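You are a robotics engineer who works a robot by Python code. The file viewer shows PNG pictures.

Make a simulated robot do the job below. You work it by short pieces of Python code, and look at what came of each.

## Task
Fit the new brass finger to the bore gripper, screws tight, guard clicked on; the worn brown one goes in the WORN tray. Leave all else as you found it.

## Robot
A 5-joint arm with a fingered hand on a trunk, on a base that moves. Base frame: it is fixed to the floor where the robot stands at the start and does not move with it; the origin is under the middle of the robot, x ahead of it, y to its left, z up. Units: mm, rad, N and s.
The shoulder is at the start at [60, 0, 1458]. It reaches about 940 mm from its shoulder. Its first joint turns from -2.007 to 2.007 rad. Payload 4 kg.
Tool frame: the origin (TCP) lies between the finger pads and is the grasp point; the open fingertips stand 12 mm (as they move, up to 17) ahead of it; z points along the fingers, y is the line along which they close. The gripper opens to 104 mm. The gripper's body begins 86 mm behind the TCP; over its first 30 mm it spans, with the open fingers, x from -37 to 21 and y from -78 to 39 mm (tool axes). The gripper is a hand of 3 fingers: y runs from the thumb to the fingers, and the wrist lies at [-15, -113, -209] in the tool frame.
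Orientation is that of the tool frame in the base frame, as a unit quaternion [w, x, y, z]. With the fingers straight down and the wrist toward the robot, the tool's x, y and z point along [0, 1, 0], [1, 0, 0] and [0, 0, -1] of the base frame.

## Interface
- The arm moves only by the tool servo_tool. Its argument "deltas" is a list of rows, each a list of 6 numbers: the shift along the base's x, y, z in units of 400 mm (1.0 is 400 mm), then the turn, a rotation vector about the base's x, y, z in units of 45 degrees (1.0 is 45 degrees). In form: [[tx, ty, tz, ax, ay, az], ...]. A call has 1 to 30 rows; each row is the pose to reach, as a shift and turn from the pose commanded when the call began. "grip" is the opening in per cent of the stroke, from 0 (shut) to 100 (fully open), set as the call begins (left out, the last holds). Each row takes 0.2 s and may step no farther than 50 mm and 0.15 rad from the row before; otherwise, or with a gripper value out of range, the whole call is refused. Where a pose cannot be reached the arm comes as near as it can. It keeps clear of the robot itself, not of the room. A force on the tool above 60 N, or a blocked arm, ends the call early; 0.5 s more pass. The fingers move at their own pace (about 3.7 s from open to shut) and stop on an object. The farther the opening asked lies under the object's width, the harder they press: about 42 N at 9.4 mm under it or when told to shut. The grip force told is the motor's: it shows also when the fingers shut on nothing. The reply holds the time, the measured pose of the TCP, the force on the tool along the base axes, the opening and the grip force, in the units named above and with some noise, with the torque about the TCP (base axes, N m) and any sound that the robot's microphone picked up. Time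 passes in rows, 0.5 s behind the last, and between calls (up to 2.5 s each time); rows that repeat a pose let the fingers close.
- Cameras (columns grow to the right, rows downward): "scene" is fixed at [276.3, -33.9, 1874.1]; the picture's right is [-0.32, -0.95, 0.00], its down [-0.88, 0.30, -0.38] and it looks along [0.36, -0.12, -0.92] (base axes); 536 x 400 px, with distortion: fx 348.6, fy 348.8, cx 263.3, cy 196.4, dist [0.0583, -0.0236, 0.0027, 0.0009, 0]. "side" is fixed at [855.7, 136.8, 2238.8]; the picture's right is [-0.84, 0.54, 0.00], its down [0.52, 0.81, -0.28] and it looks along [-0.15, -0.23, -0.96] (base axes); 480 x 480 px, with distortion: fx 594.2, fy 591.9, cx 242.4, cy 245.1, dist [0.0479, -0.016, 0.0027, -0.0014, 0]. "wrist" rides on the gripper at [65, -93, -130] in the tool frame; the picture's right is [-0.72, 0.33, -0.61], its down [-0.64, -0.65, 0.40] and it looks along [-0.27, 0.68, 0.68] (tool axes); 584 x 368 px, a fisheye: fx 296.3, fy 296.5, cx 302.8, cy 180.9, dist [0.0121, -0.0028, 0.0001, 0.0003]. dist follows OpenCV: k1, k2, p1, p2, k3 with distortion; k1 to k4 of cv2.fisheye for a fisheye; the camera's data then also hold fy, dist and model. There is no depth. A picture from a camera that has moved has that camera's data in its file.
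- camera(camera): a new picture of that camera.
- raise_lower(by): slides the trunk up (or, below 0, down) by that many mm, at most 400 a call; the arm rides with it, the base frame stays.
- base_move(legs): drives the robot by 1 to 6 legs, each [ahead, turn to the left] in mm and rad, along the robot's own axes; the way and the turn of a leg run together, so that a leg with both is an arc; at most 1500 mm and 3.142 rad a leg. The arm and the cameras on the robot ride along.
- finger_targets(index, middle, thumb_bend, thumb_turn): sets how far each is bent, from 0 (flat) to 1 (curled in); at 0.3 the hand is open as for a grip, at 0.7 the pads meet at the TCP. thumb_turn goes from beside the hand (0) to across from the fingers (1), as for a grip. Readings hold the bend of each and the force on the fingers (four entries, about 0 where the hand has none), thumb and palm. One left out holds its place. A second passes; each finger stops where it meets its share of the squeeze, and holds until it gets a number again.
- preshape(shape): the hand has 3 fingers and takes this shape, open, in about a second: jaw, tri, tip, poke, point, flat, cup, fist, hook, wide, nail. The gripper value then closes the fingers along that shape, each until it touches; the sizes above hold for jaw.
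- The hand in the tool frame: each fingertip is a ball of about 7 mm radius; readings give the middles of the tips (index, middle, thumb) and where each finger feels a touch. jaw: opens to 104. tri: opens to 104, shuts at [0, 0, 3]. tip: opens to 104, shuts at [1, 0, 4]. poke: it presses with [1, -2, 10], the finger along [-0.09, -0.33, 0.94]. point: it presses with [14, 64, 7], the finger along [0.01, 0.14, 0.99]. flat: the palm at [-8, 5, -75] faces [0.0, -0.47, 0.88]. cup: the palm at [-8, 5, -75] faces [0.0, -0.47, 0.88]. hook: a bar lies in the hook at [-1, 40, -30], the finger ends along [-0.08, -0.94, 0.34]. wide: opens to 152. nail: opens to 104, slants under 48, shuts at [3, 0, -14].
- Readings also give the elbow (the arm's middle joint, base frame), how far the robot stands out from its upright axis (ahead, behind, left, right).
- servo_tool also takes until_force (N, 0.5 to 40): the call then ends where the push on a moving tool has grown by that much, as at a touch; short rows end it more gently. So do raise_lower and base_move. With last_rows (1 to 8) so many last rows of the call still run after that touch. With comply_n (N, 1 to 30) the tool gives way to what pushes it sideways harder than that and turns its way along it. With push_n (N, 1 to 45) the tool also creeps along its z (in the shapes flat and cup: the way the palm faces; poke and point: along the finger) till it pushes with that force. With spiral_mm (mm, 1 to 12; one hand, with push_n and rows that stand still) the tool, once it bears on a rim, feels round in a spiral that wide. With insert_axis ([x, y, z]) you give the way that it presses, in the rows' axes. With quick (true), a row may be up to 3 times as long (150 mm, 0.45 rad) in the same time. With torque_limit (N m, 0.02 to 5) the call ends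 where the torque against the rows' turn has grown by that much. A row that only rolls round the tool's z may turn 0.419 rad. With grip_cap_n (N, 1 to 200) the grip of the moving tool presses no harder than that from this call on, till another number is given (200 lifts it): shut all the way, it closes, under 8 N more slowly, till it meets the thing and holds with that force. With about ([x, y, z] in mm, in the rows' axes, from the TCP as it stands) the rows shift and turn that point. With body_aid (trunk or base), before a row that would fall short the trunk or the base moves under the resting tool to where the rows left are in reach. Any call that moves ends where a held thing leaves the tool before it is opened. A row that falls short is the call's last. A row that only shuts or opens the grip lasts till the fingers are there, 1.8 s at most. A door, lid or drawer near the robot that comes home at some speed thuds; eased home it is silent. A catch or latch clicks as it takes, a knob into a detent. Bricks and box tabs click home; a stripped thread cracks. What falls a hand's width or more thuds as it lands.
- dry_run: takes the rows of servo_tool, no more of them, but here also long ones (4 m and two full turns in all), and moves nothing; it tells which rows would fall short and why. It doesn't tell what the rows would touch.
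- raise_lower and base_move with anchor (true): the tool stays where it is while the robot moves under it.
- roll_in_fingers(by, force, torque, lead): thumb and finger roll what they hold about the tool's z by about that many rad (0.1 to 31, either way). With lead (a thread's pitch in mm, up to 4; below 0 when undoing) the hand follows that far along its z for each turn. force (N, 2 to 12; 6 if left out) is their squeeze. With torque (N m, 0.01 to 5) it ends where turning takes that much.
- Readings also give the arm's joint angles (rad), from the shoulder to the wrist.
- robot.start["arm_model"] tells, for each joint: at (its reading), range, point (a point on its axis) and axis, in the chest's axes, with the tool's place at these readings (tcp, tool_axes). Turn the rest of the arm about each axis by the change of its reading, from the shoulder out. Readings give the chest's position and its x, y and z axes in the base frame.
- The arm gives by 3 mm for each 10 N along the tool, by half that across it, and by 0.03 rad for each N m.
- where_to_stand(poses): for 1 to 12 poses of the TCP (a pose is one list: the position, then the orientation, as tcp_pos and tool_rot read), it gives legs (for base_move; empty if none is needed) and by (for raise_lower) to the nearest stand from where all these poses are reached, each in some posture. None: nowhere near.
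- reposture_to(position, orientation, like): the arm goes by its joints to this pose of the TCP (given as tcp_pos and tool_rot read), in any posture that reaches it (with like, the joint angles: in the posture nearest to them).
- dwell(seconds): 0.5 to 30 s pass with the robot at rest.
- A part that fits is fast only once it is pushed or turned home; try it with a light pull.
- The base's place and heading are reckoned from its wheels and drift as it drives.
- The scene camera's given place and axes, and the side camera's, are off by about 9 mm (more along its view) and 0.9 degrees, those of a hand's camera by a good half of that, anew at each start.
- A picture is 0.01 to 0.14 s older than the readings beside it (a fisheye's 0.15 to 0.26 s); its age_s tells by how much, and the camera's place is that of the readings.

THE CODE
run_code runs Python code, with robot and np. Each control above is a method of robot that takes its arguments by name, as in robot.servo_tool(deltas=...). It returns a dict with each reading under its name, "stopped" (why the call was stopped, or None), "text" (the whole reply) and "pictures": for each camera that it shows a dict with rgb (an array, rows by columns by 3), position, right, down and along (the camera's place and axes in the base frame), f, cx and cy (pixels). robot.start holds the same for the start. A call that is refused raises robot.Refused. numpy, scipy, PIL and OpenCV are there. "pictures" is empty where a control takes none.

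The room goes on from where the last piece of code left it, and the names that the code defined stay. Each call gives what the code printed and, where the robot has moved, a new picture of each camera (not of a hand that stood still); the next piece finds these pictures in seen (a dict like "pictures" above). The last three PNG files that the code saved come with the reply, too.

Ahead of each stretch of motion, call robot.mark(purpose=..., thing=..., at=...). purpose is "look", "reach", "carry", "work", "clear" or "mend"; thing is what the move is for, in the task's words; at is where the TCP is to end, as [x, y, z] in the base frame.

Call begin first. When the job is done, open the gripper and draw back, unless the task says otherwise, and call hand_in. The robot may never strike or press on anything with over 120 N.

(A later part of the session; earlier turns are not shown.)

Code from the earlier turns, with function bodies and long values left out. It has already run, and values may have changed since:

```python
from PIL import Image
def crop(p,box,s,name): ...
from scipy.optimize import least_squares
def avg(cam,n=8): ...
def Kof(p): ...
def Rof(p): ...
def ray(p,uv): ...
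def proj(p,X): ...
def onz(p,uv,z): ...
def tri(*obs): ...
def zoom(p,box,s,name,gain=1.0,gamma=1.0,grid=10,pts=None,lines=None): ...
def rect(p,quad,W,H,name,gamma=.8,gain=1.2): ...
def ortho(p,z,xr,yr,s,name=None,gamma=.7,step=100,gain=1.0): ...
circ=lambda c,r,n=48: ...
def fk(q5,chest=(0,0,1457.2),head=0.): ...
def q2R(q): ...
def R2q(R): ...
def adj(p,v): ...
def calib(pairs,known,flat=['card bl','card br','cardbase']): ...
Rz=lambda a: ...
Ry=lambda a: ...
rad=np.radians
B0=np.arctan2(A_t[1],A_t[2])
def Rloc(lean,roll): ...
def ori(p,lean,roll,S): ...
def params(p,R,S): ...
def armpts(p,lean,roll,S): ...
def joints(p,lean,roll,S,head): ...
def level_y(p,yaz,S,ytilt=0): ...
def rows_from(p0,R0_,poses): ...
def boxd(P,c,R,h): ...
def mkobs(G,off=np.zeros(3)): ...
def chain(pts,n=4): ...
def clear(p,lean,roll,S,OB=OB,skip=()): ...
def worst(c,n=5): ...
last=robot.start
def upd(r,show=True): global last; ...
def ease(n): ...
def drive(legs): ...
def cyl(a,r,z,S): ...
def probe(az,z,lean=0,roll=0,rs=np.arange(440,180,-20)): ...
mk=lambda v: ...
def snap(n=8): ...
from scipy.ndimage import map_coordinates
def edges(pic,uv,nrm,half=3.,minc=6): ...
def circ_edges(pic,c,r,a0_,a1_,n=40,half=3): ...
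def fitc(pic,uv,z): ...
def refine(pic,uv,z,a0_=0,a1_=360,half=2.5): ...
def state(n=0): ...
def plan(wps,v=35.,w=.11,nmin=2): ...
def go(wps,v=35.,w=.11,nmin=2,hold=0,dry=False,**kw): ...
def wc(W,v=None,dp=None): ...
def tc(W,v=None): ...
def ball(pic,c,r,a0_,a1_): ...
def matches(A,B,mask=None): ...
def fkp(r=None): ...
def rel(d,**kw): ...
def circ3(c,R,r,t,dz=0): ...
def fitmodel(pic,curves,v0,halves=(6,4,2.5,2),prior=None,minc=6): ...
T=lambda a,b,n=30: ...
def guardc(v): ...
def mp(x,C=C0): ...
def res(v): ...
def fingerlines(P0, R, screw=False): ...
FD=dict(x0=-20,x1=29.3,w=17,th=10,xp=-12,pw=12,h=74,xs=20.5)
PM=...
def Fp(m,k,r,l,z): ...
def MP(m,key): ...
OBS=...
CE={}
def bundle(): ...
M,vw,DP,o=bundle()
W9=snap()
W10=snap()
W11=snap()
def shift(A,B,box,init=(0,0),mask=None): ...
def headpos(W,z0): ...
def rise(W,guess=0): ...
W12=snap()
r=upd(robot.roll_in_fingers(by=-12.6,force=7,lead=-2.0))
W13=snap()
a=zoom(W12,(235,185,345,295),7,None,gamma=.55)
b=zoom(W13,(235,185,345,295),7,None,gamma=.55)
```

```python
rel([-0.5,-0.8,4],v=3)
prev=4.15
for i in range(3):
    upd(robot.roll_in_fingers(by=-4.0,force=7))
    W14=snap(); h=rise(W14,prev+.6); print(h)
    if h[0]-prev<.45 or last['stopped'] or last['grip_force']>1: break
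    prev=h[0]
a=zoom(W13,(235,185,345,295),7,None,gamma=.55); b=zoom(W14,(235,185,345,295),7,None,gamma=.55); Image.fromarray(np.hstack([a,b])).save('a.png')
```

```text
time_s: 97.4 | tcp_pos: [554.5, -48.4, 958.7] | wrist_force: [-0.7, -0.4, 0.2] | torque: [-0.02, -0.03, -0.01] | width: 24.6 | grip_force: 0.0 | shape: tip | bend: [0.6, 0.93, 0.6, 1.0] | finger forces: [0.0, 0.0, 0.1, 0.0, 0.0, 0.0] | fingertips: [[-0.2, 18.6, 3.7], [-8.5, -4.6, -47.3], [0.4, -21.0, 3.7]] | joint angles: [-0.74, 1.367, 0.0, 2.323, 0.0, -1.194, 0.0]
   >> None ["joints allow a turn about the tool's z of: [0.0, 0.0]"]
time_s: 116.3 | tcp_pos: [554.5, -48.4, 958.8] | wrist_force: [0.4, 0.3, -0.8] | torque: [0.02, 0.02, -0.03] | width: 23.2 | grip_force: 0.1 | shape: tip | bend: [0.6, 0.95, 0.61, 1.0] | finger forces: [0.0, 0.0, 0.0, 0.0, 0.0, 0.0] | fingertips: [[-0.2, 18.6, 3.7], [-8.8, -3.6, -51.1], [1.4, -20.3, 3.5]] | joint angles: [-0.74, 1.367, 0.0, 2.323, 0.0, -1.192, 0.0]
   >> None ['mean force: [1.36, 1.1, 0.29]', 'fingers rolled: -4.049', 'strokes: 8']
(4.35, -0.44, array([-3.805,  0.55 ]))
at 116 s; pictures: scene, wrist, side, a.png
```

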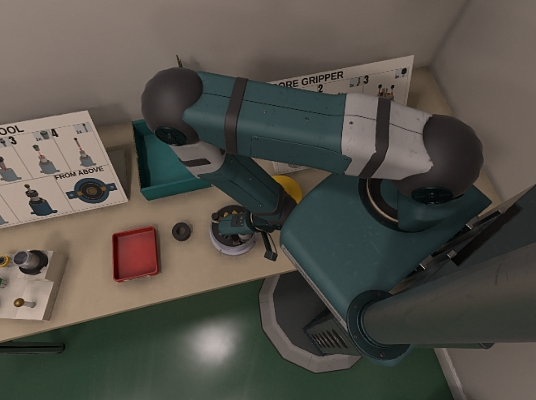

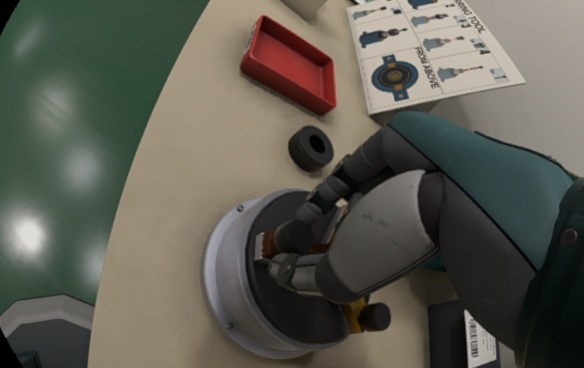

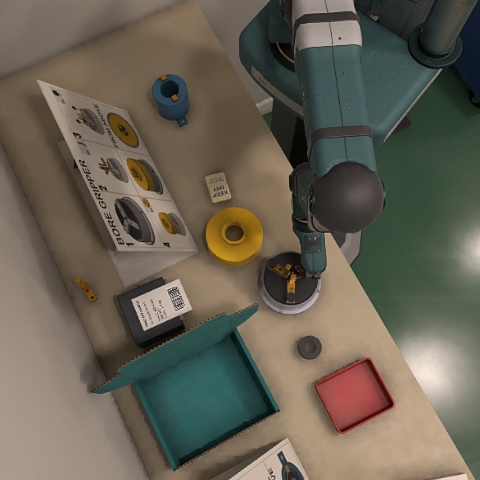

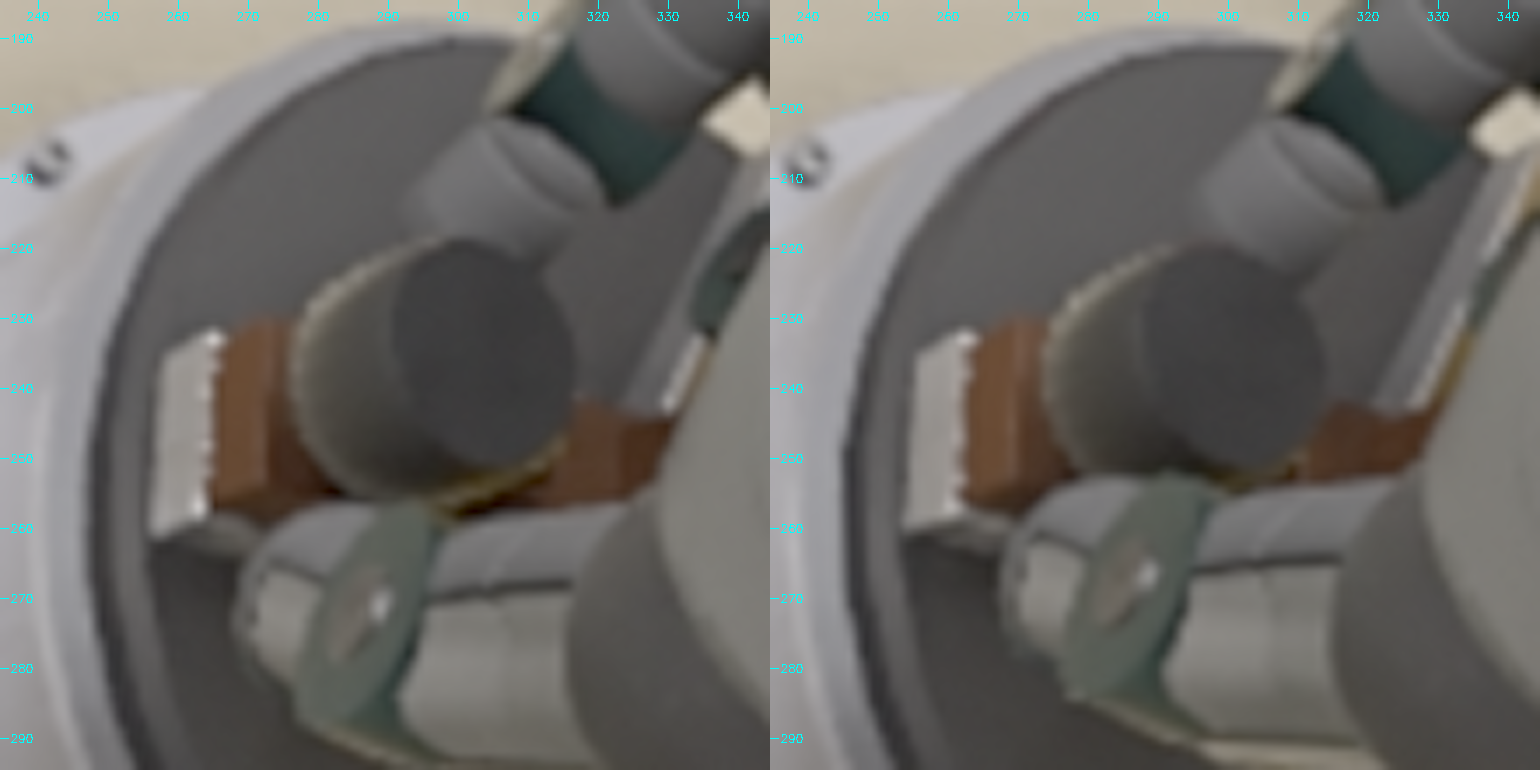

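```python
def upright(P,Pt,yaz,S,lean=None):
    lean=-B0 if lean is None else lean
    p=np.array(P,float); roll=rad(150)
    for i in range(30):
        R,az=ori(p,lean,roll,S); e=(np.arctan2(R[1,0],R[0,0])-np.pi/2-yaz+np.pi)%(2*np.pi)-np.pi
        roll=min(roll+.7*e,2.985); p=np.array(P)-R@Pt
    return p,lean,roll
Pt=np.array([0,-10,-3.]); post=MP(M,('ptop',0)); S=state()[2]
tg=upright(post+[0,0,28],Pt,rad(M['ang']+90),S); print(tg)
robot.mark(purpose='reach',thing='worn brown finger',at=[587,-56,986])
p=state()[0]
r=go([(p+[-1,0,25],0,0),(p+[-1,0,58],0,0),((562,-48,1030),-.25,.2),((575,-52,1030),-B0,1.2),tg],v=20,w=.115)
if r:
    upd(robot.finger_targets(index=.76,thumb_bend=.52))
    W15=snap(); zoom(W15,(170,120,420,368),4,'a.png',gamma=.6,pts=proj(tc(W15),W15['tips']))
    S4=avg('scene',8); D4=avg('side',8)
    a=zoom(S4,(195,150,300,265),7,None,gamma=.6); b=zoom(D4,(235,205,340,320),7,None,gamma=.6); Image.fromarray(np.hstack([a,b])).save('c.png')
```

```text
(array([ 587.562,  -56.37 , 1018.205]), np.float64(-0.6458156215178272), np.float64(2.6606244582796017))
time_s: 122.5 | tcp_pos: [585.2, -57.2, 1017.5] | wrist_force: [0.1, 0.3, -0.2] | torque: [0.02, -0.03, 0.01] | width: 23.5 | grip_force: 0.1 | shape: tip | bend: [0.6, 0.93, 0.6, 1.0] | finger forces: [0.0, 0.0, 0.1, 0.0, 0.0, 0.0] | fingertips: [[-0.2, 18.6, 3.7], [-7.8, -4.0, -47.3], [0.1, -19.7, 3.5]] | joint angles: [-0.675, 1.007, 0.0, 2.342, 0.0, -0.209, 2.665]
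   >> None ["joints allow a turn about the tool's z of: [0.0, 0.0]"]
time_s: 123.4 | tcp_pos: [585.3, -57.2, 1017.5] | wrist_force: [-0.6, -0.5, -0.8] | torque: [0.03, -0.02, -0.02] | width: 12.4 | grip_force: 0.0 | shape: fingers | bend: [0.76, 0.93, 0.58, 1.0] | finger forces: [0.1, 0.0, 0.1, 0.0, 0.0, 0.0] | fingertips: [[5.3, -6.2, -4.4], [-7.8, -4.0, -47.3], [-1.0, -30.6, 2.9]] | joint angles: [-0.674, 1.007, 0.0, 2.342, 0.0, -0.209, 2.663]
   >> None ['mean force: [-0.01, -0.06, 0.05]']
at 123 s; pictures: scene, wrist, side, a.png, c.png
```

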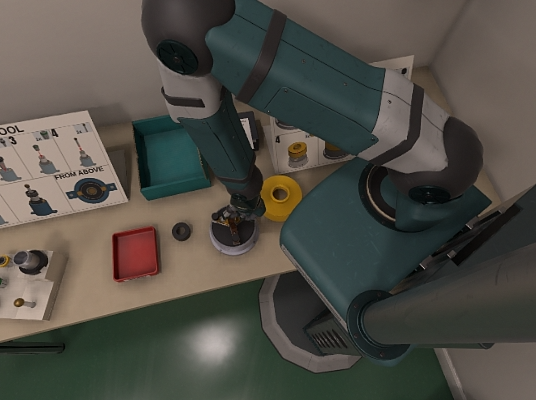

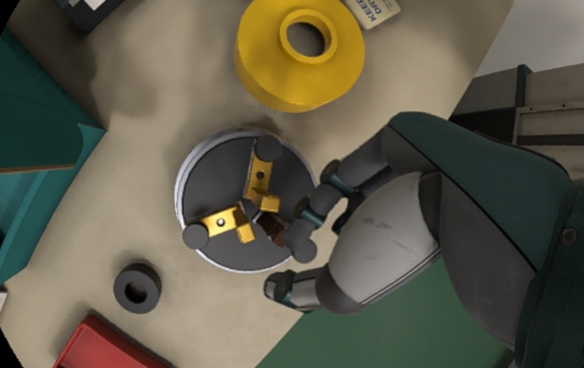

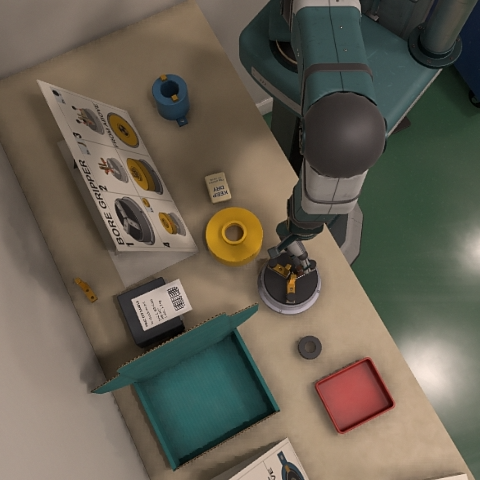

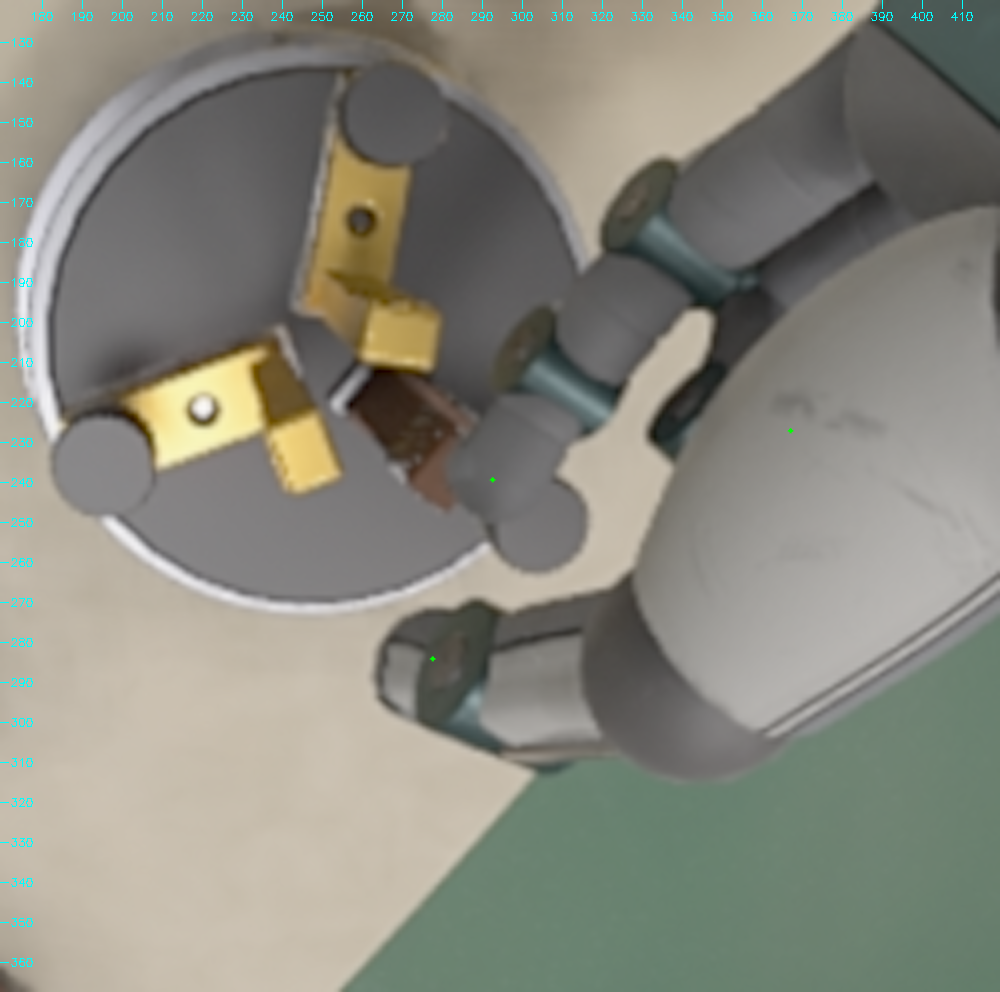

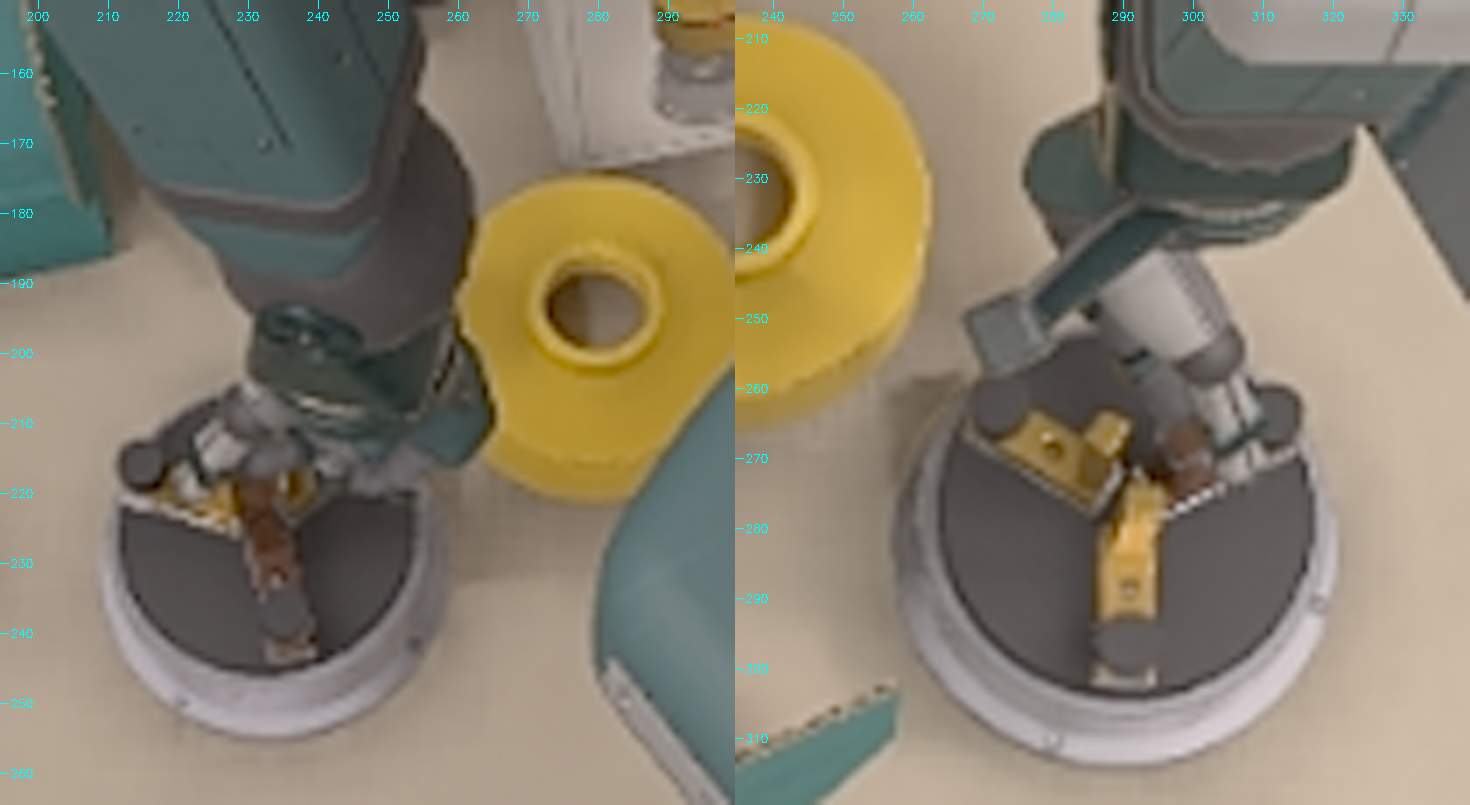

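```python
upd(robot.finger_targets(index=.785,middle=.785,thumb_bend=.47))
W16=snap()
def allines(m,ks=(0,1,2)):
    global FD
    FD=dict(x0=m['r0']-m['rp'],x1=m['r1']-m['rp'],w=m['w'],th=m['th'],xp=m['pr']-m['rp'],pw=m['pw'],h=m['zp']-m['zj'],xs=m['rs']-m['rp'])
    return sum([fingerlines(Fp(m,k,m['rp'],0,m['zj']),Rz(rad(m['ang']+120*k)),True) for k in ks],[])
zoom(W15,(175,125,325,275),8,'a.png',gamma=.6,grid=5*2)
zoom(W16,(175,125,350,320),6,'b.png',gamma=.6,pts=proj(tc(W16),W16['tips']),lines=[proj(wc(W16),L) for L in allines(M)])
print(W16['tips']@W16['R'].T)
```

```text
time_s: 124.7 | tcp_pos: [585.3, -57.2, 1017.5] | wrist_force: [0.2, 0.3, -0.3] | torque: [0.0, 0.01, 0.01] | width: 16.8 | grip_force: 0.1 | shape: fingers | bend: [0.78, 0.84, 0.57, 1.0] | finger forces: [0.1, 0.0, 0.0, 0.0, 0.1, 0.0] | fingertips: [[4.7, -8.5, -9.2], [-9.1, -10.0, -26.6], [-2.0, -38.1, 3.0]] | joint angles: [-0.674, 1.007, 0.0, 2.342, 0.0, -0.209, 2.663]
   >> None ['mean force: [0.11, 0.09, 0.07]']
[[ 4.781  0.865 12.465]
 [-9.682 -7.367 27.246]
 [ 0.451 32.248 20.603]]
at 125 s; pictures: scene, wrist, side, a.png, b.png
```

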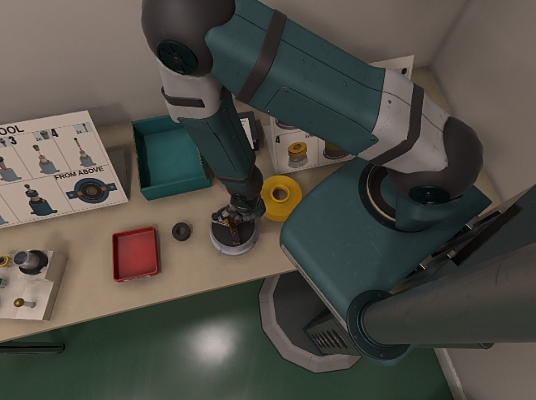

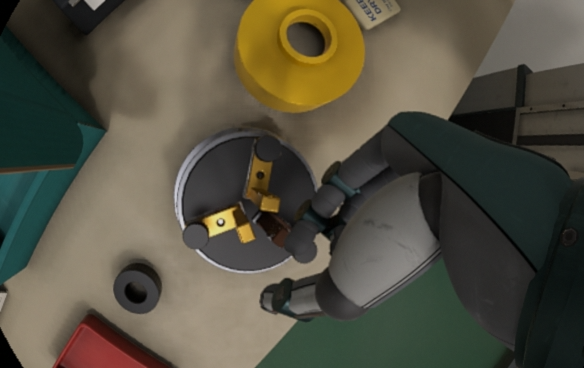

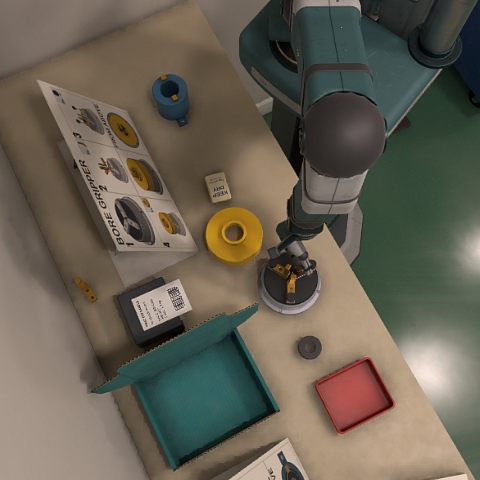

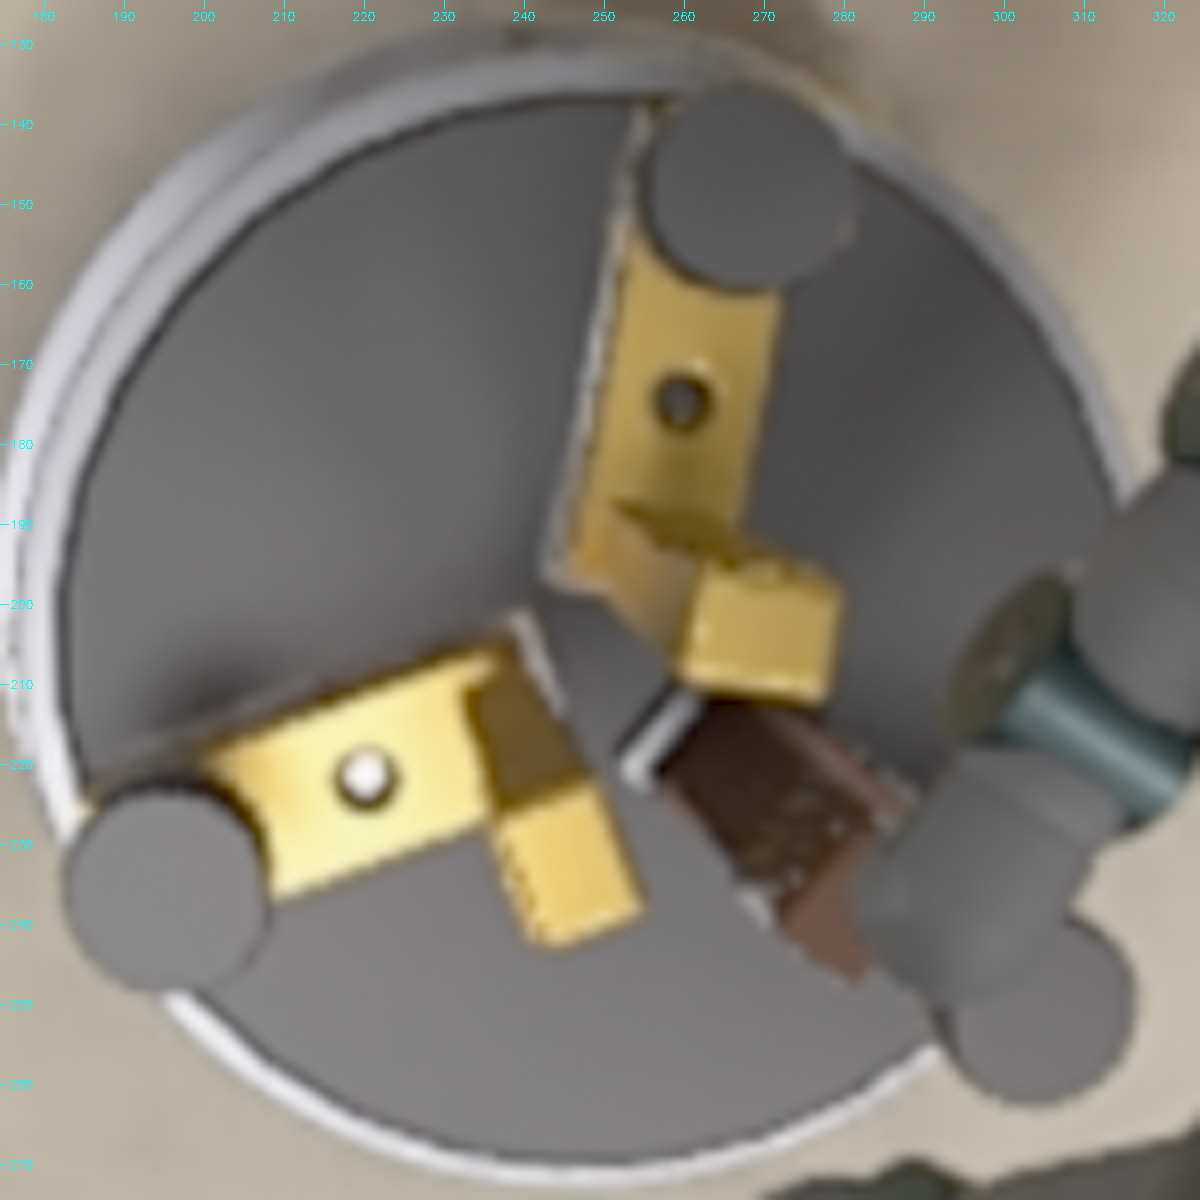

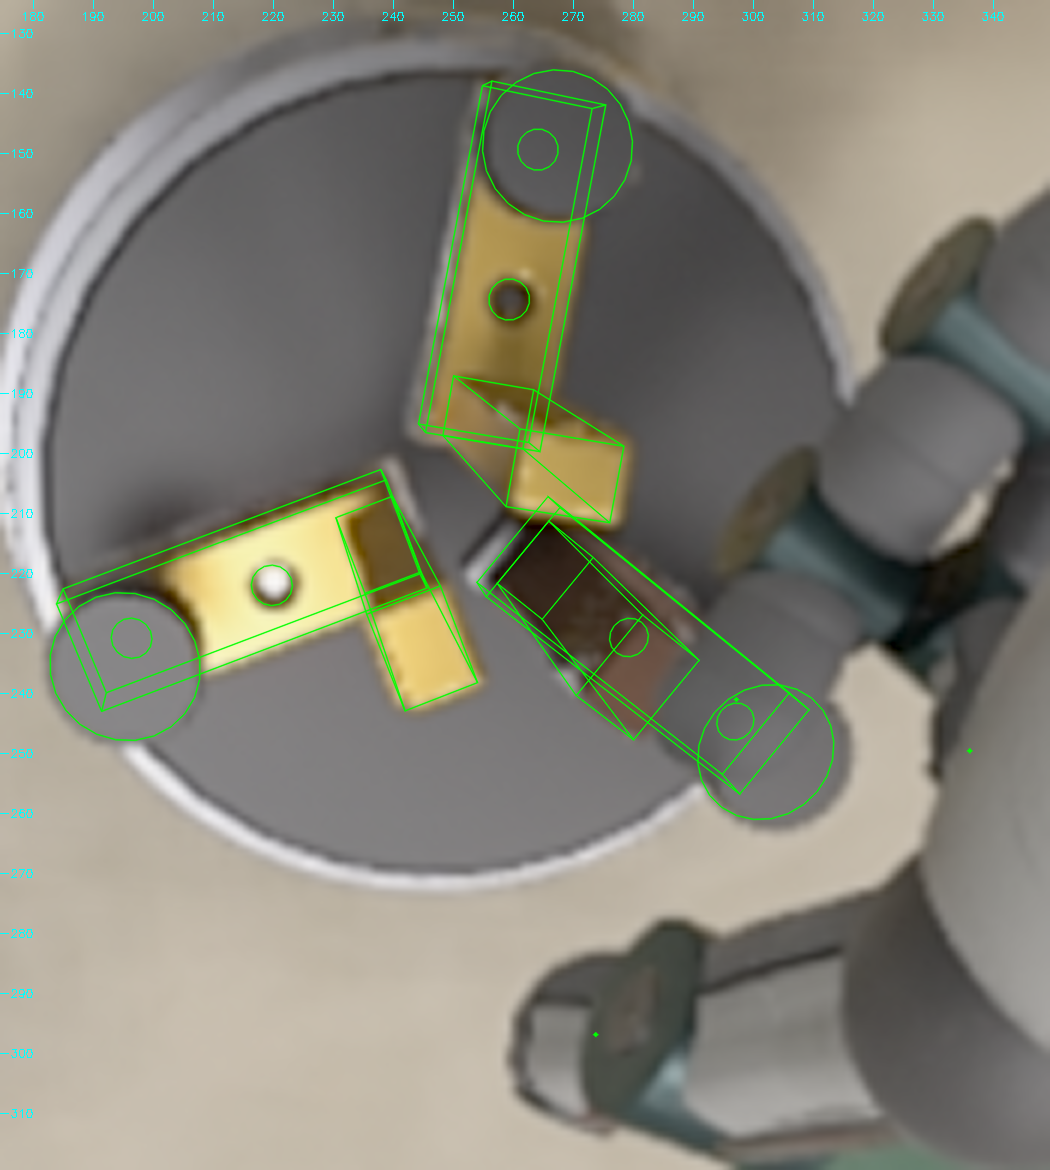

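```python
OBS[15]=(W15,{('head',1):(268.3,147.8),('head',2):(195.3,235.7),('hole',1):(259.8,174.8),('hole',2):(220.3,221.8),('pti',1,1):(260,210),('pti',1,-1):(277.7,212.3),('pto',1,-1):(279.8,198.3),('pto',1,1):(262,196),
 ('pti',2,-1):(249,222),('pti',2,1):(255.3,238.5),('pto',2,1):(242.3,243.5),('pto',2,-1):(236,226.8)})
CE[15]=[('p',circ_edges(wc(W15),[M['cx'],M['cy'],M['zj']-M['jh']],M['Rp'],80,160,12,2))]
M,vW,DP,o=bundle(); PM.update(M); print({k:round(float(v),1) for k,v in M.items()},vW,o.cost,DP[15]); allines(M)
post=MP(M,('ptop',0)); Rf=Rz(rad(M['ang']))
pPinch=post+Rf@[-2.3,12.2,-16.0]; print(pPinch)
rel(pPinch+Rf@[0,3,0]-(W15['p']+DP[15][3:]),v=6,until_force=3,hold=1)
W17=snap(); print(W17['tips']@W17['R'].T)
zoom(W17,(175,125,350,320),6,'b.png',gamma=.6,pts=proj(tc(W17),W17['tips']),lines=[proj(wc(W17),L) for L in allines(M)])
zoom(W17,(240,190,340,300),10,'a.png',gamma=.55)
```

```text
{'cx': 601.5, 'cy': -51.3, 'ang': 175.3, 'zj': 931.3, 'jh': 9.2, 'rj': 57.9, 'wj': 18.6, 'th': 9.5, 'r0': 9.3, 'r1': 57.7, 'w': 16.0, 'rp': 29.1, 'rs': 49.9, 'zs': 956.7, 'pr': 17.8, 'pw': 11.3, 'zp': 998.7, 'rb': 70.5, 'ab': 130.7, 'zb': 874.9, 'Rp': 59.7, 'zg': 965.4, 'Rg': 66.2, 'Rh': 22.5} [-0.001  0.002  0.002  0.865 -1.014 -1.299] 87.46373533433558 [-0.001  0.     0.002  0.233  0.318 -1.241]
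[589.343 -62.588 982.703]
time_s: 126.8 | tcp_pos: [588.9, -65.3, 985.0] | wrist_force: [-1.2, 0.3, 0.3] | torque: [-0.01, 0.03, -0.03] | width: 19.8 | grip_force: 0.8 | shape: fingers | bend: [0.77, 0.78, 0.58, 1.0] | finger forces: [1.0, 0.0, 0.1, 0.0, 0.1, 0.0] | fingertips: [[5.4, -5.8, -8.1], [-10.6, -7.3, -12.4], [-2.0, -38.1, 3.0]] | joint angles: [-0.648, 1.119, 0.0, 2.288, 0.0, -0.267, 2.663]
   >> None ['touch: [[11.3, -7.8, -6.0], -, -]', "joints allow a turn about the tool's z of: [0.0, 0.0]"]
[[  5.333  -0.821   9.964]
 [-10.73   -0.556  14.282]
 [  1.323  32.224  20.603]]
at 127 s; pictures: scene, wrist, side, b.png, a.png
```

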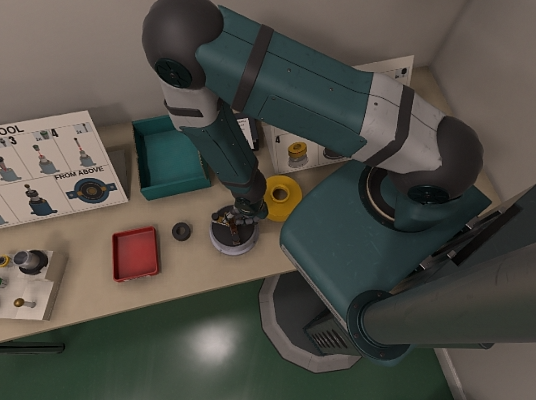

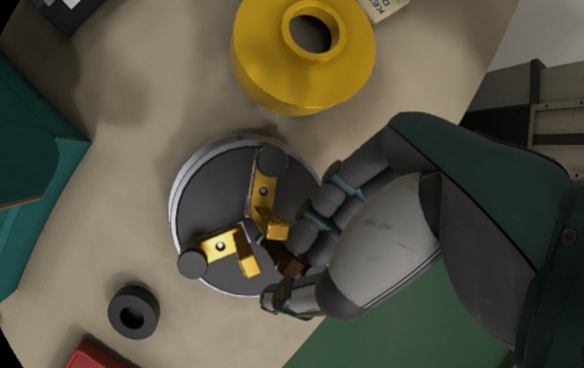

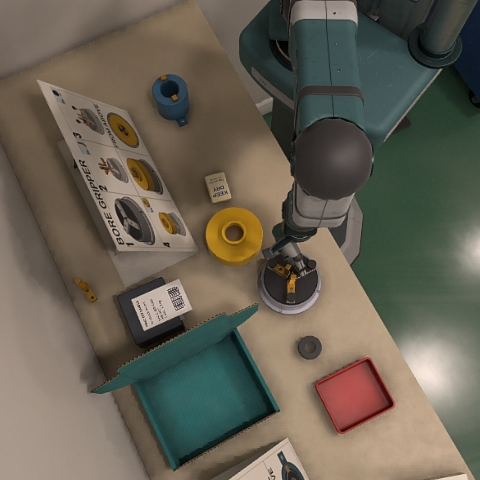

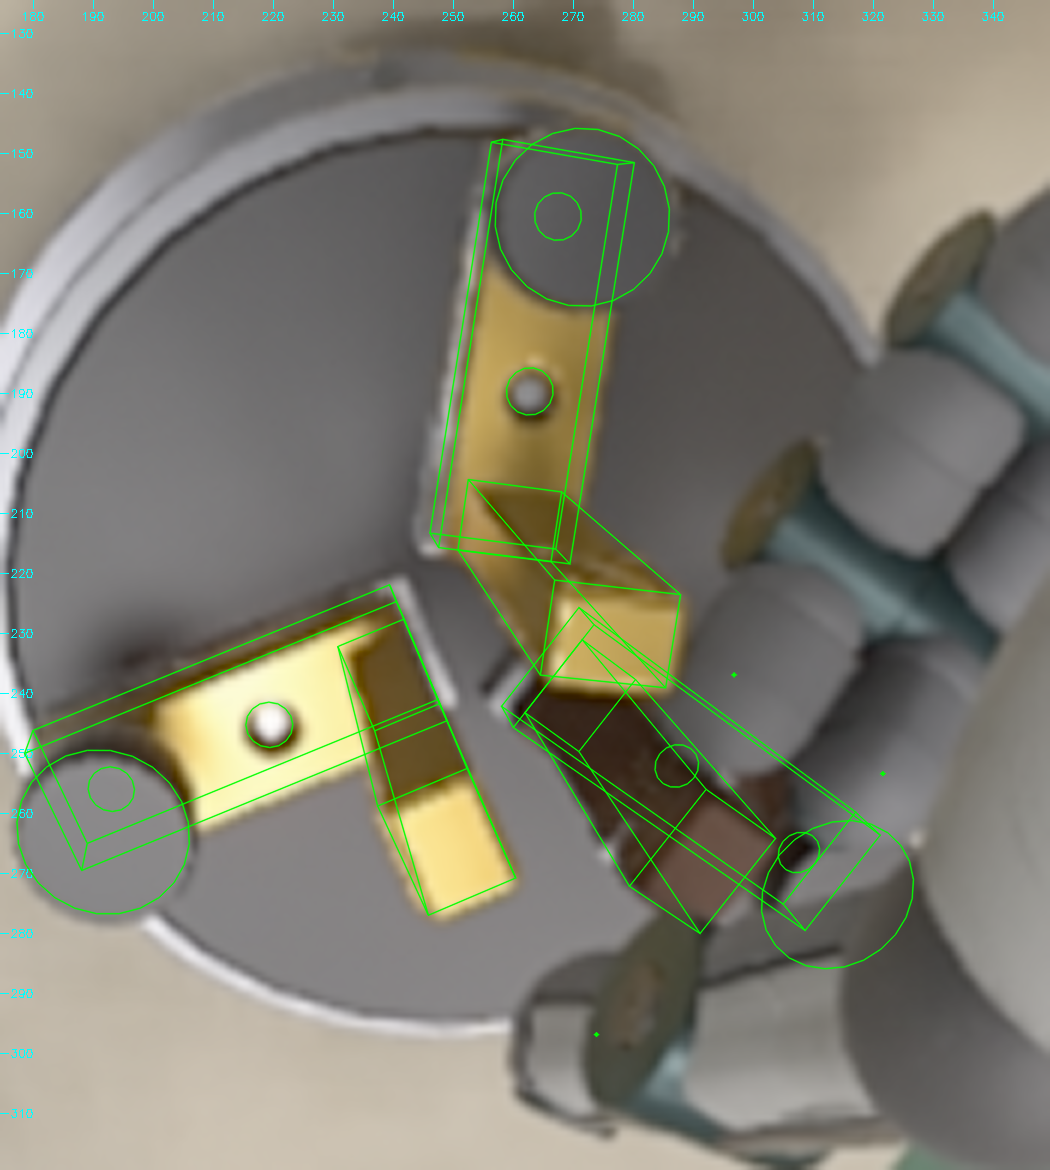

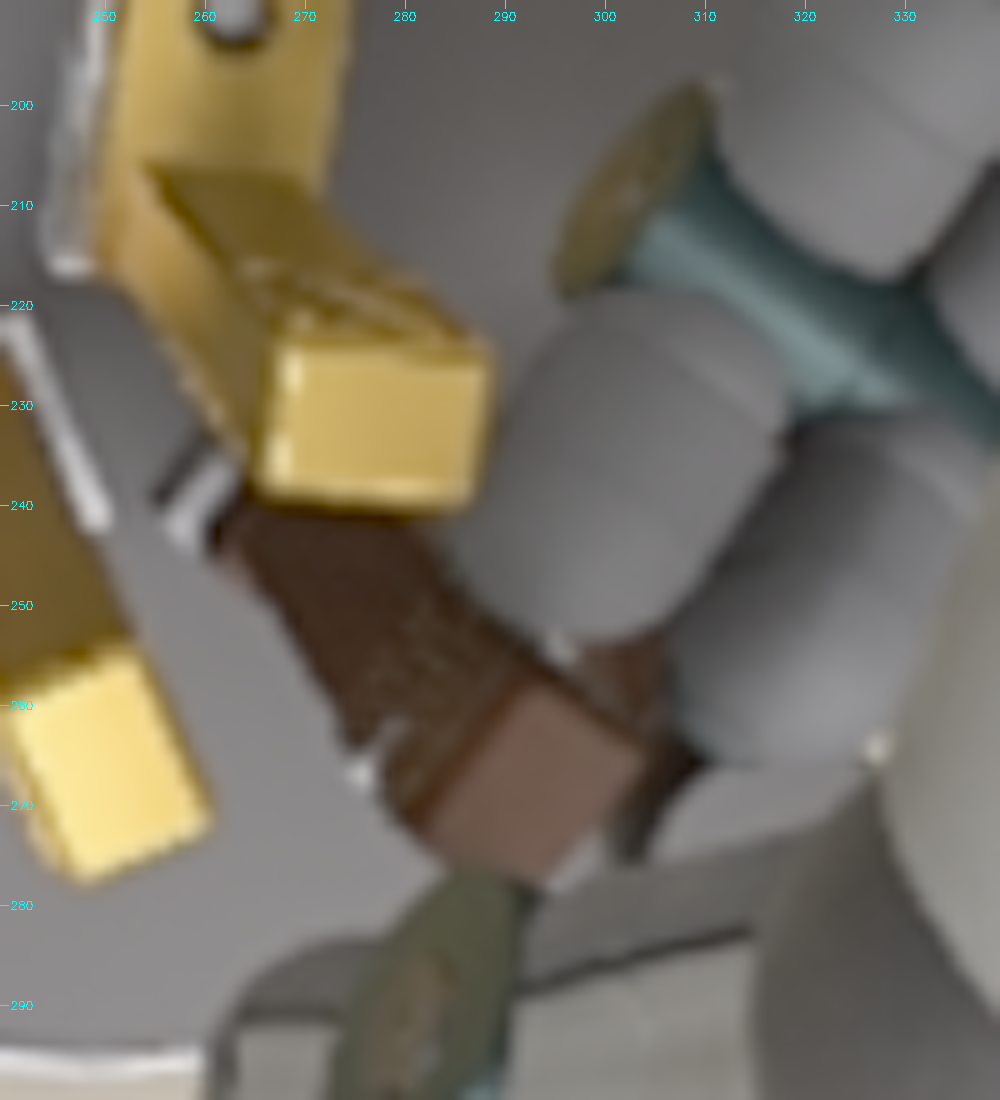

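```python
rel([0,3.2,-2.6],v=3,grip_cap_n=22)
upd(robot.finger_targets(index=.785,middle=.775,thumb_bend=.66))
upd(robot.dwell(seconds=.5))
W18=snap(); print(W18['tips']@W18['R'].T)
a=zoom(W17,(240,190,340,310),7,None,gamma=.55); b=zoom(W18,(240,190,340,310),7,None,gamma=.55); Image.fromarray(np.hstack([a,b])).save('a.png')
```

```text
time_s: 127.7 | tcp_pos: [589.7, -63.6, 981.6] | wrist_force: [-1.3, -0.4, 1.7] | torque: [0.0, -0.02, -0.02] | width: 17.0 | grip_force: 0.4 | shape: fingers | bend: [0.78, 0.78, 0.58, 1.0] | finger forces: [1.6, 0.0, 0.0, 0.0, 0.0, 0.0] | fingertips: [[4.8, -9.9, -9.7], [-10.6, -7.3, -12.4], [-2.0, -38.1, 3.0]] | joint angles: [-0.653, 1.127, 0.0, 2.274, 0.0, -0.262, 2.669]
   >> None ['touch: [[9.6, -10.0, -9.2], -, -]', "joints allow a turn about the tool's z of: [0.0, 0.0]"]
time_s: 128.8 | tcp_pos: [588.9, -61.9, 982.5] | wrist_force: [-1.2, 0.0, 4.3] | torque: [0.08, -0.02, -0.08] | width: 11.3 | grip_force: 12.8 | shape: fingers | bend: [0.78, 0.77, 0.7, 1.0] | finger forces: [12.9, 0.0, 0.0, 0.0, 13.8, 0.0] | fingertips: [[4.5, -10.3, -10.8], [-9.2, -4.2, -9.8], [-2.1, -30.5, 5.0]] | joint angles: [-0.654, 1.124, 0.0, 2.278, 0.0, -0.264, 2.67]
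   >> None ['mean force: [-0.6, -0.9, 2.53]', 'touch: [[2.8, -12.6, -4.0], -, [-0.7, -25.0, -0.3]]']
time_s: 129.3 | tcp_pos: [588.9, -61.6, 982.7] | wrist_force: [0.1, -0.7, 4.8] | torque: [0.12, 0.01, -0.03] | width: 10.9 | grip_force: 13.1 | shape: fingers | bend: [0.79, 0.77, 0.7, 1.0] | finger forces: [13.2, 0.1, 0.0, 0.0, 14.3, 0.0] | fingertips: [[4.2, -10.1, -11.6], [-10.8, -5.5, -8.9], [-2.1, -30.5, 5.0]] | joint angles: [-0.654, 1.124, 0.0, 2.279, 0.0, -0.265, 2.67]
   >> None ['mean force: [-0.64, -0.68, 4.89]', 'touch: [[2.8, -15.2, -6.2], -, [-0.8, -25.6, 0.2]]']
[[  4.253   0.602  15.355]
 [-10.868   0.166  10.391]
 [  0.778  27.407  14.42 ]]
at 129 s; pictures: scene, wrist, side, a.png
```

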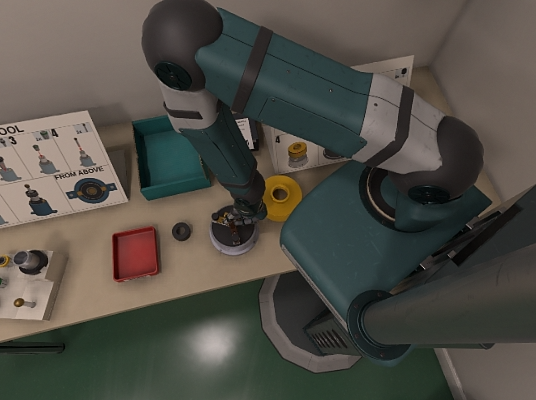

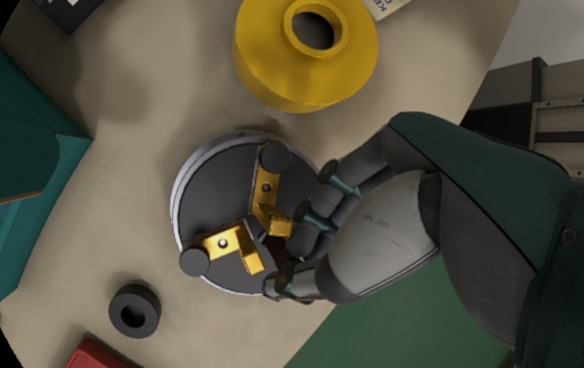

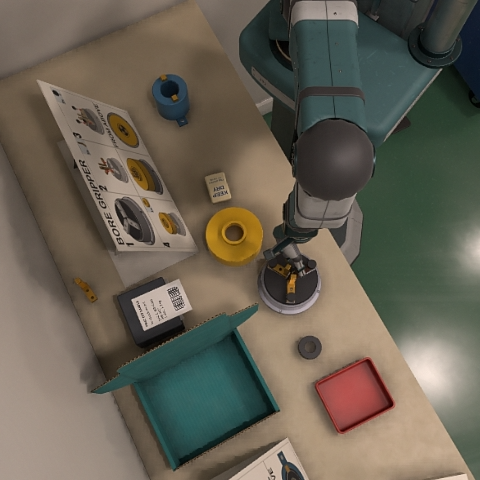

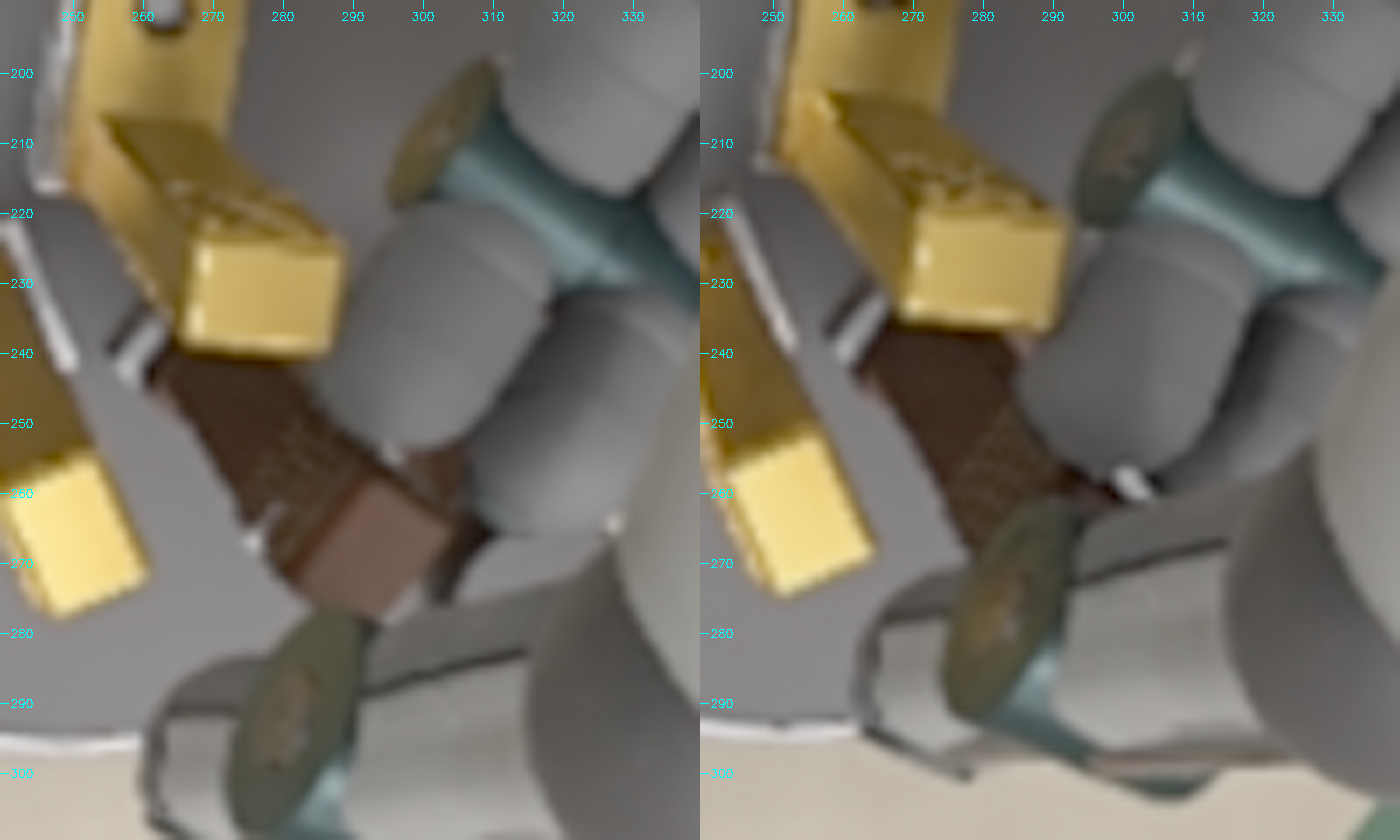

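```python
robot.mark(purpose='carry',thing='worn brown finger',at=[589,-62,1005])
rel([0,0,5],v=1.5,until_force=14,hold=3)
W19=snap(); print(W19['tips']@W19['R'].T)
a=zoom(W18,(240,190,340,310),7,None,gamma=.55); b=zoom(W19,(240,190,340,310),7,None,gamma=.55); Image.fromarray(np.hstack([a,b])).save('a.png')
def fixedviews(name='c.png',sb=(205,195,265,260),db=(265,245,330,310),s=12,n=10):
    global Sx,Dx
    Sx=avg('scene',n); Dx=avg('side',n)
    a=zoom(Sx,sb,s,None,gamma=.55); b=zoom(Dx,db,s,None,gamma=.55); Image.fromarray(np.hstack([a,b])).save(name)
fixedviews()
```

```text
time_s: 130.8 | tcp_pos: [589.4, -61.5, 986.1] | wrist_force: [-1.2, 1.1, 1.2] | torque: [-0.02, 0.0, 0.0] | width: 5.8 | grip_force: 0.8 | shape: fingers | bend: [0.81, 0.77, 0.68, 1.0] | finger forces: [0.1, 1.6, 0.0, 0.0, 0.1, 0.0] | fingertips: [[2.5, -15.0, -15.0], [-9.4, -4.7, -9.6], [-0.5, -22.2, 4.0]] | joint angles: [-0.654, 1.112, 0.0, 2.283, 0.0, -0.255, 2.669]
   >> stopped in row 6: the held thing left the tool; the commanded pose is now the measured one ['mean force: [-1.25, 0.43, 0.73]', 'touch: [-, [-5.1, -6.3, -8.9], -]', "joints allow a turn about the tool's z of: [0.0, 0.0]", 'stopped in row 6: the held thing left the tool; the commanded pose is now the measured one']
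STOP stopped in row 6: the held thing left the tool; the commanded pose is now the measured one
[[ 2.766  2.634 21.016]
 [-9.572 -1.062 10.481]
 [ 1.575 20.059 10.21 ]]
at 131 s; pictures: scene, wrist, side, a.png, c.png
```

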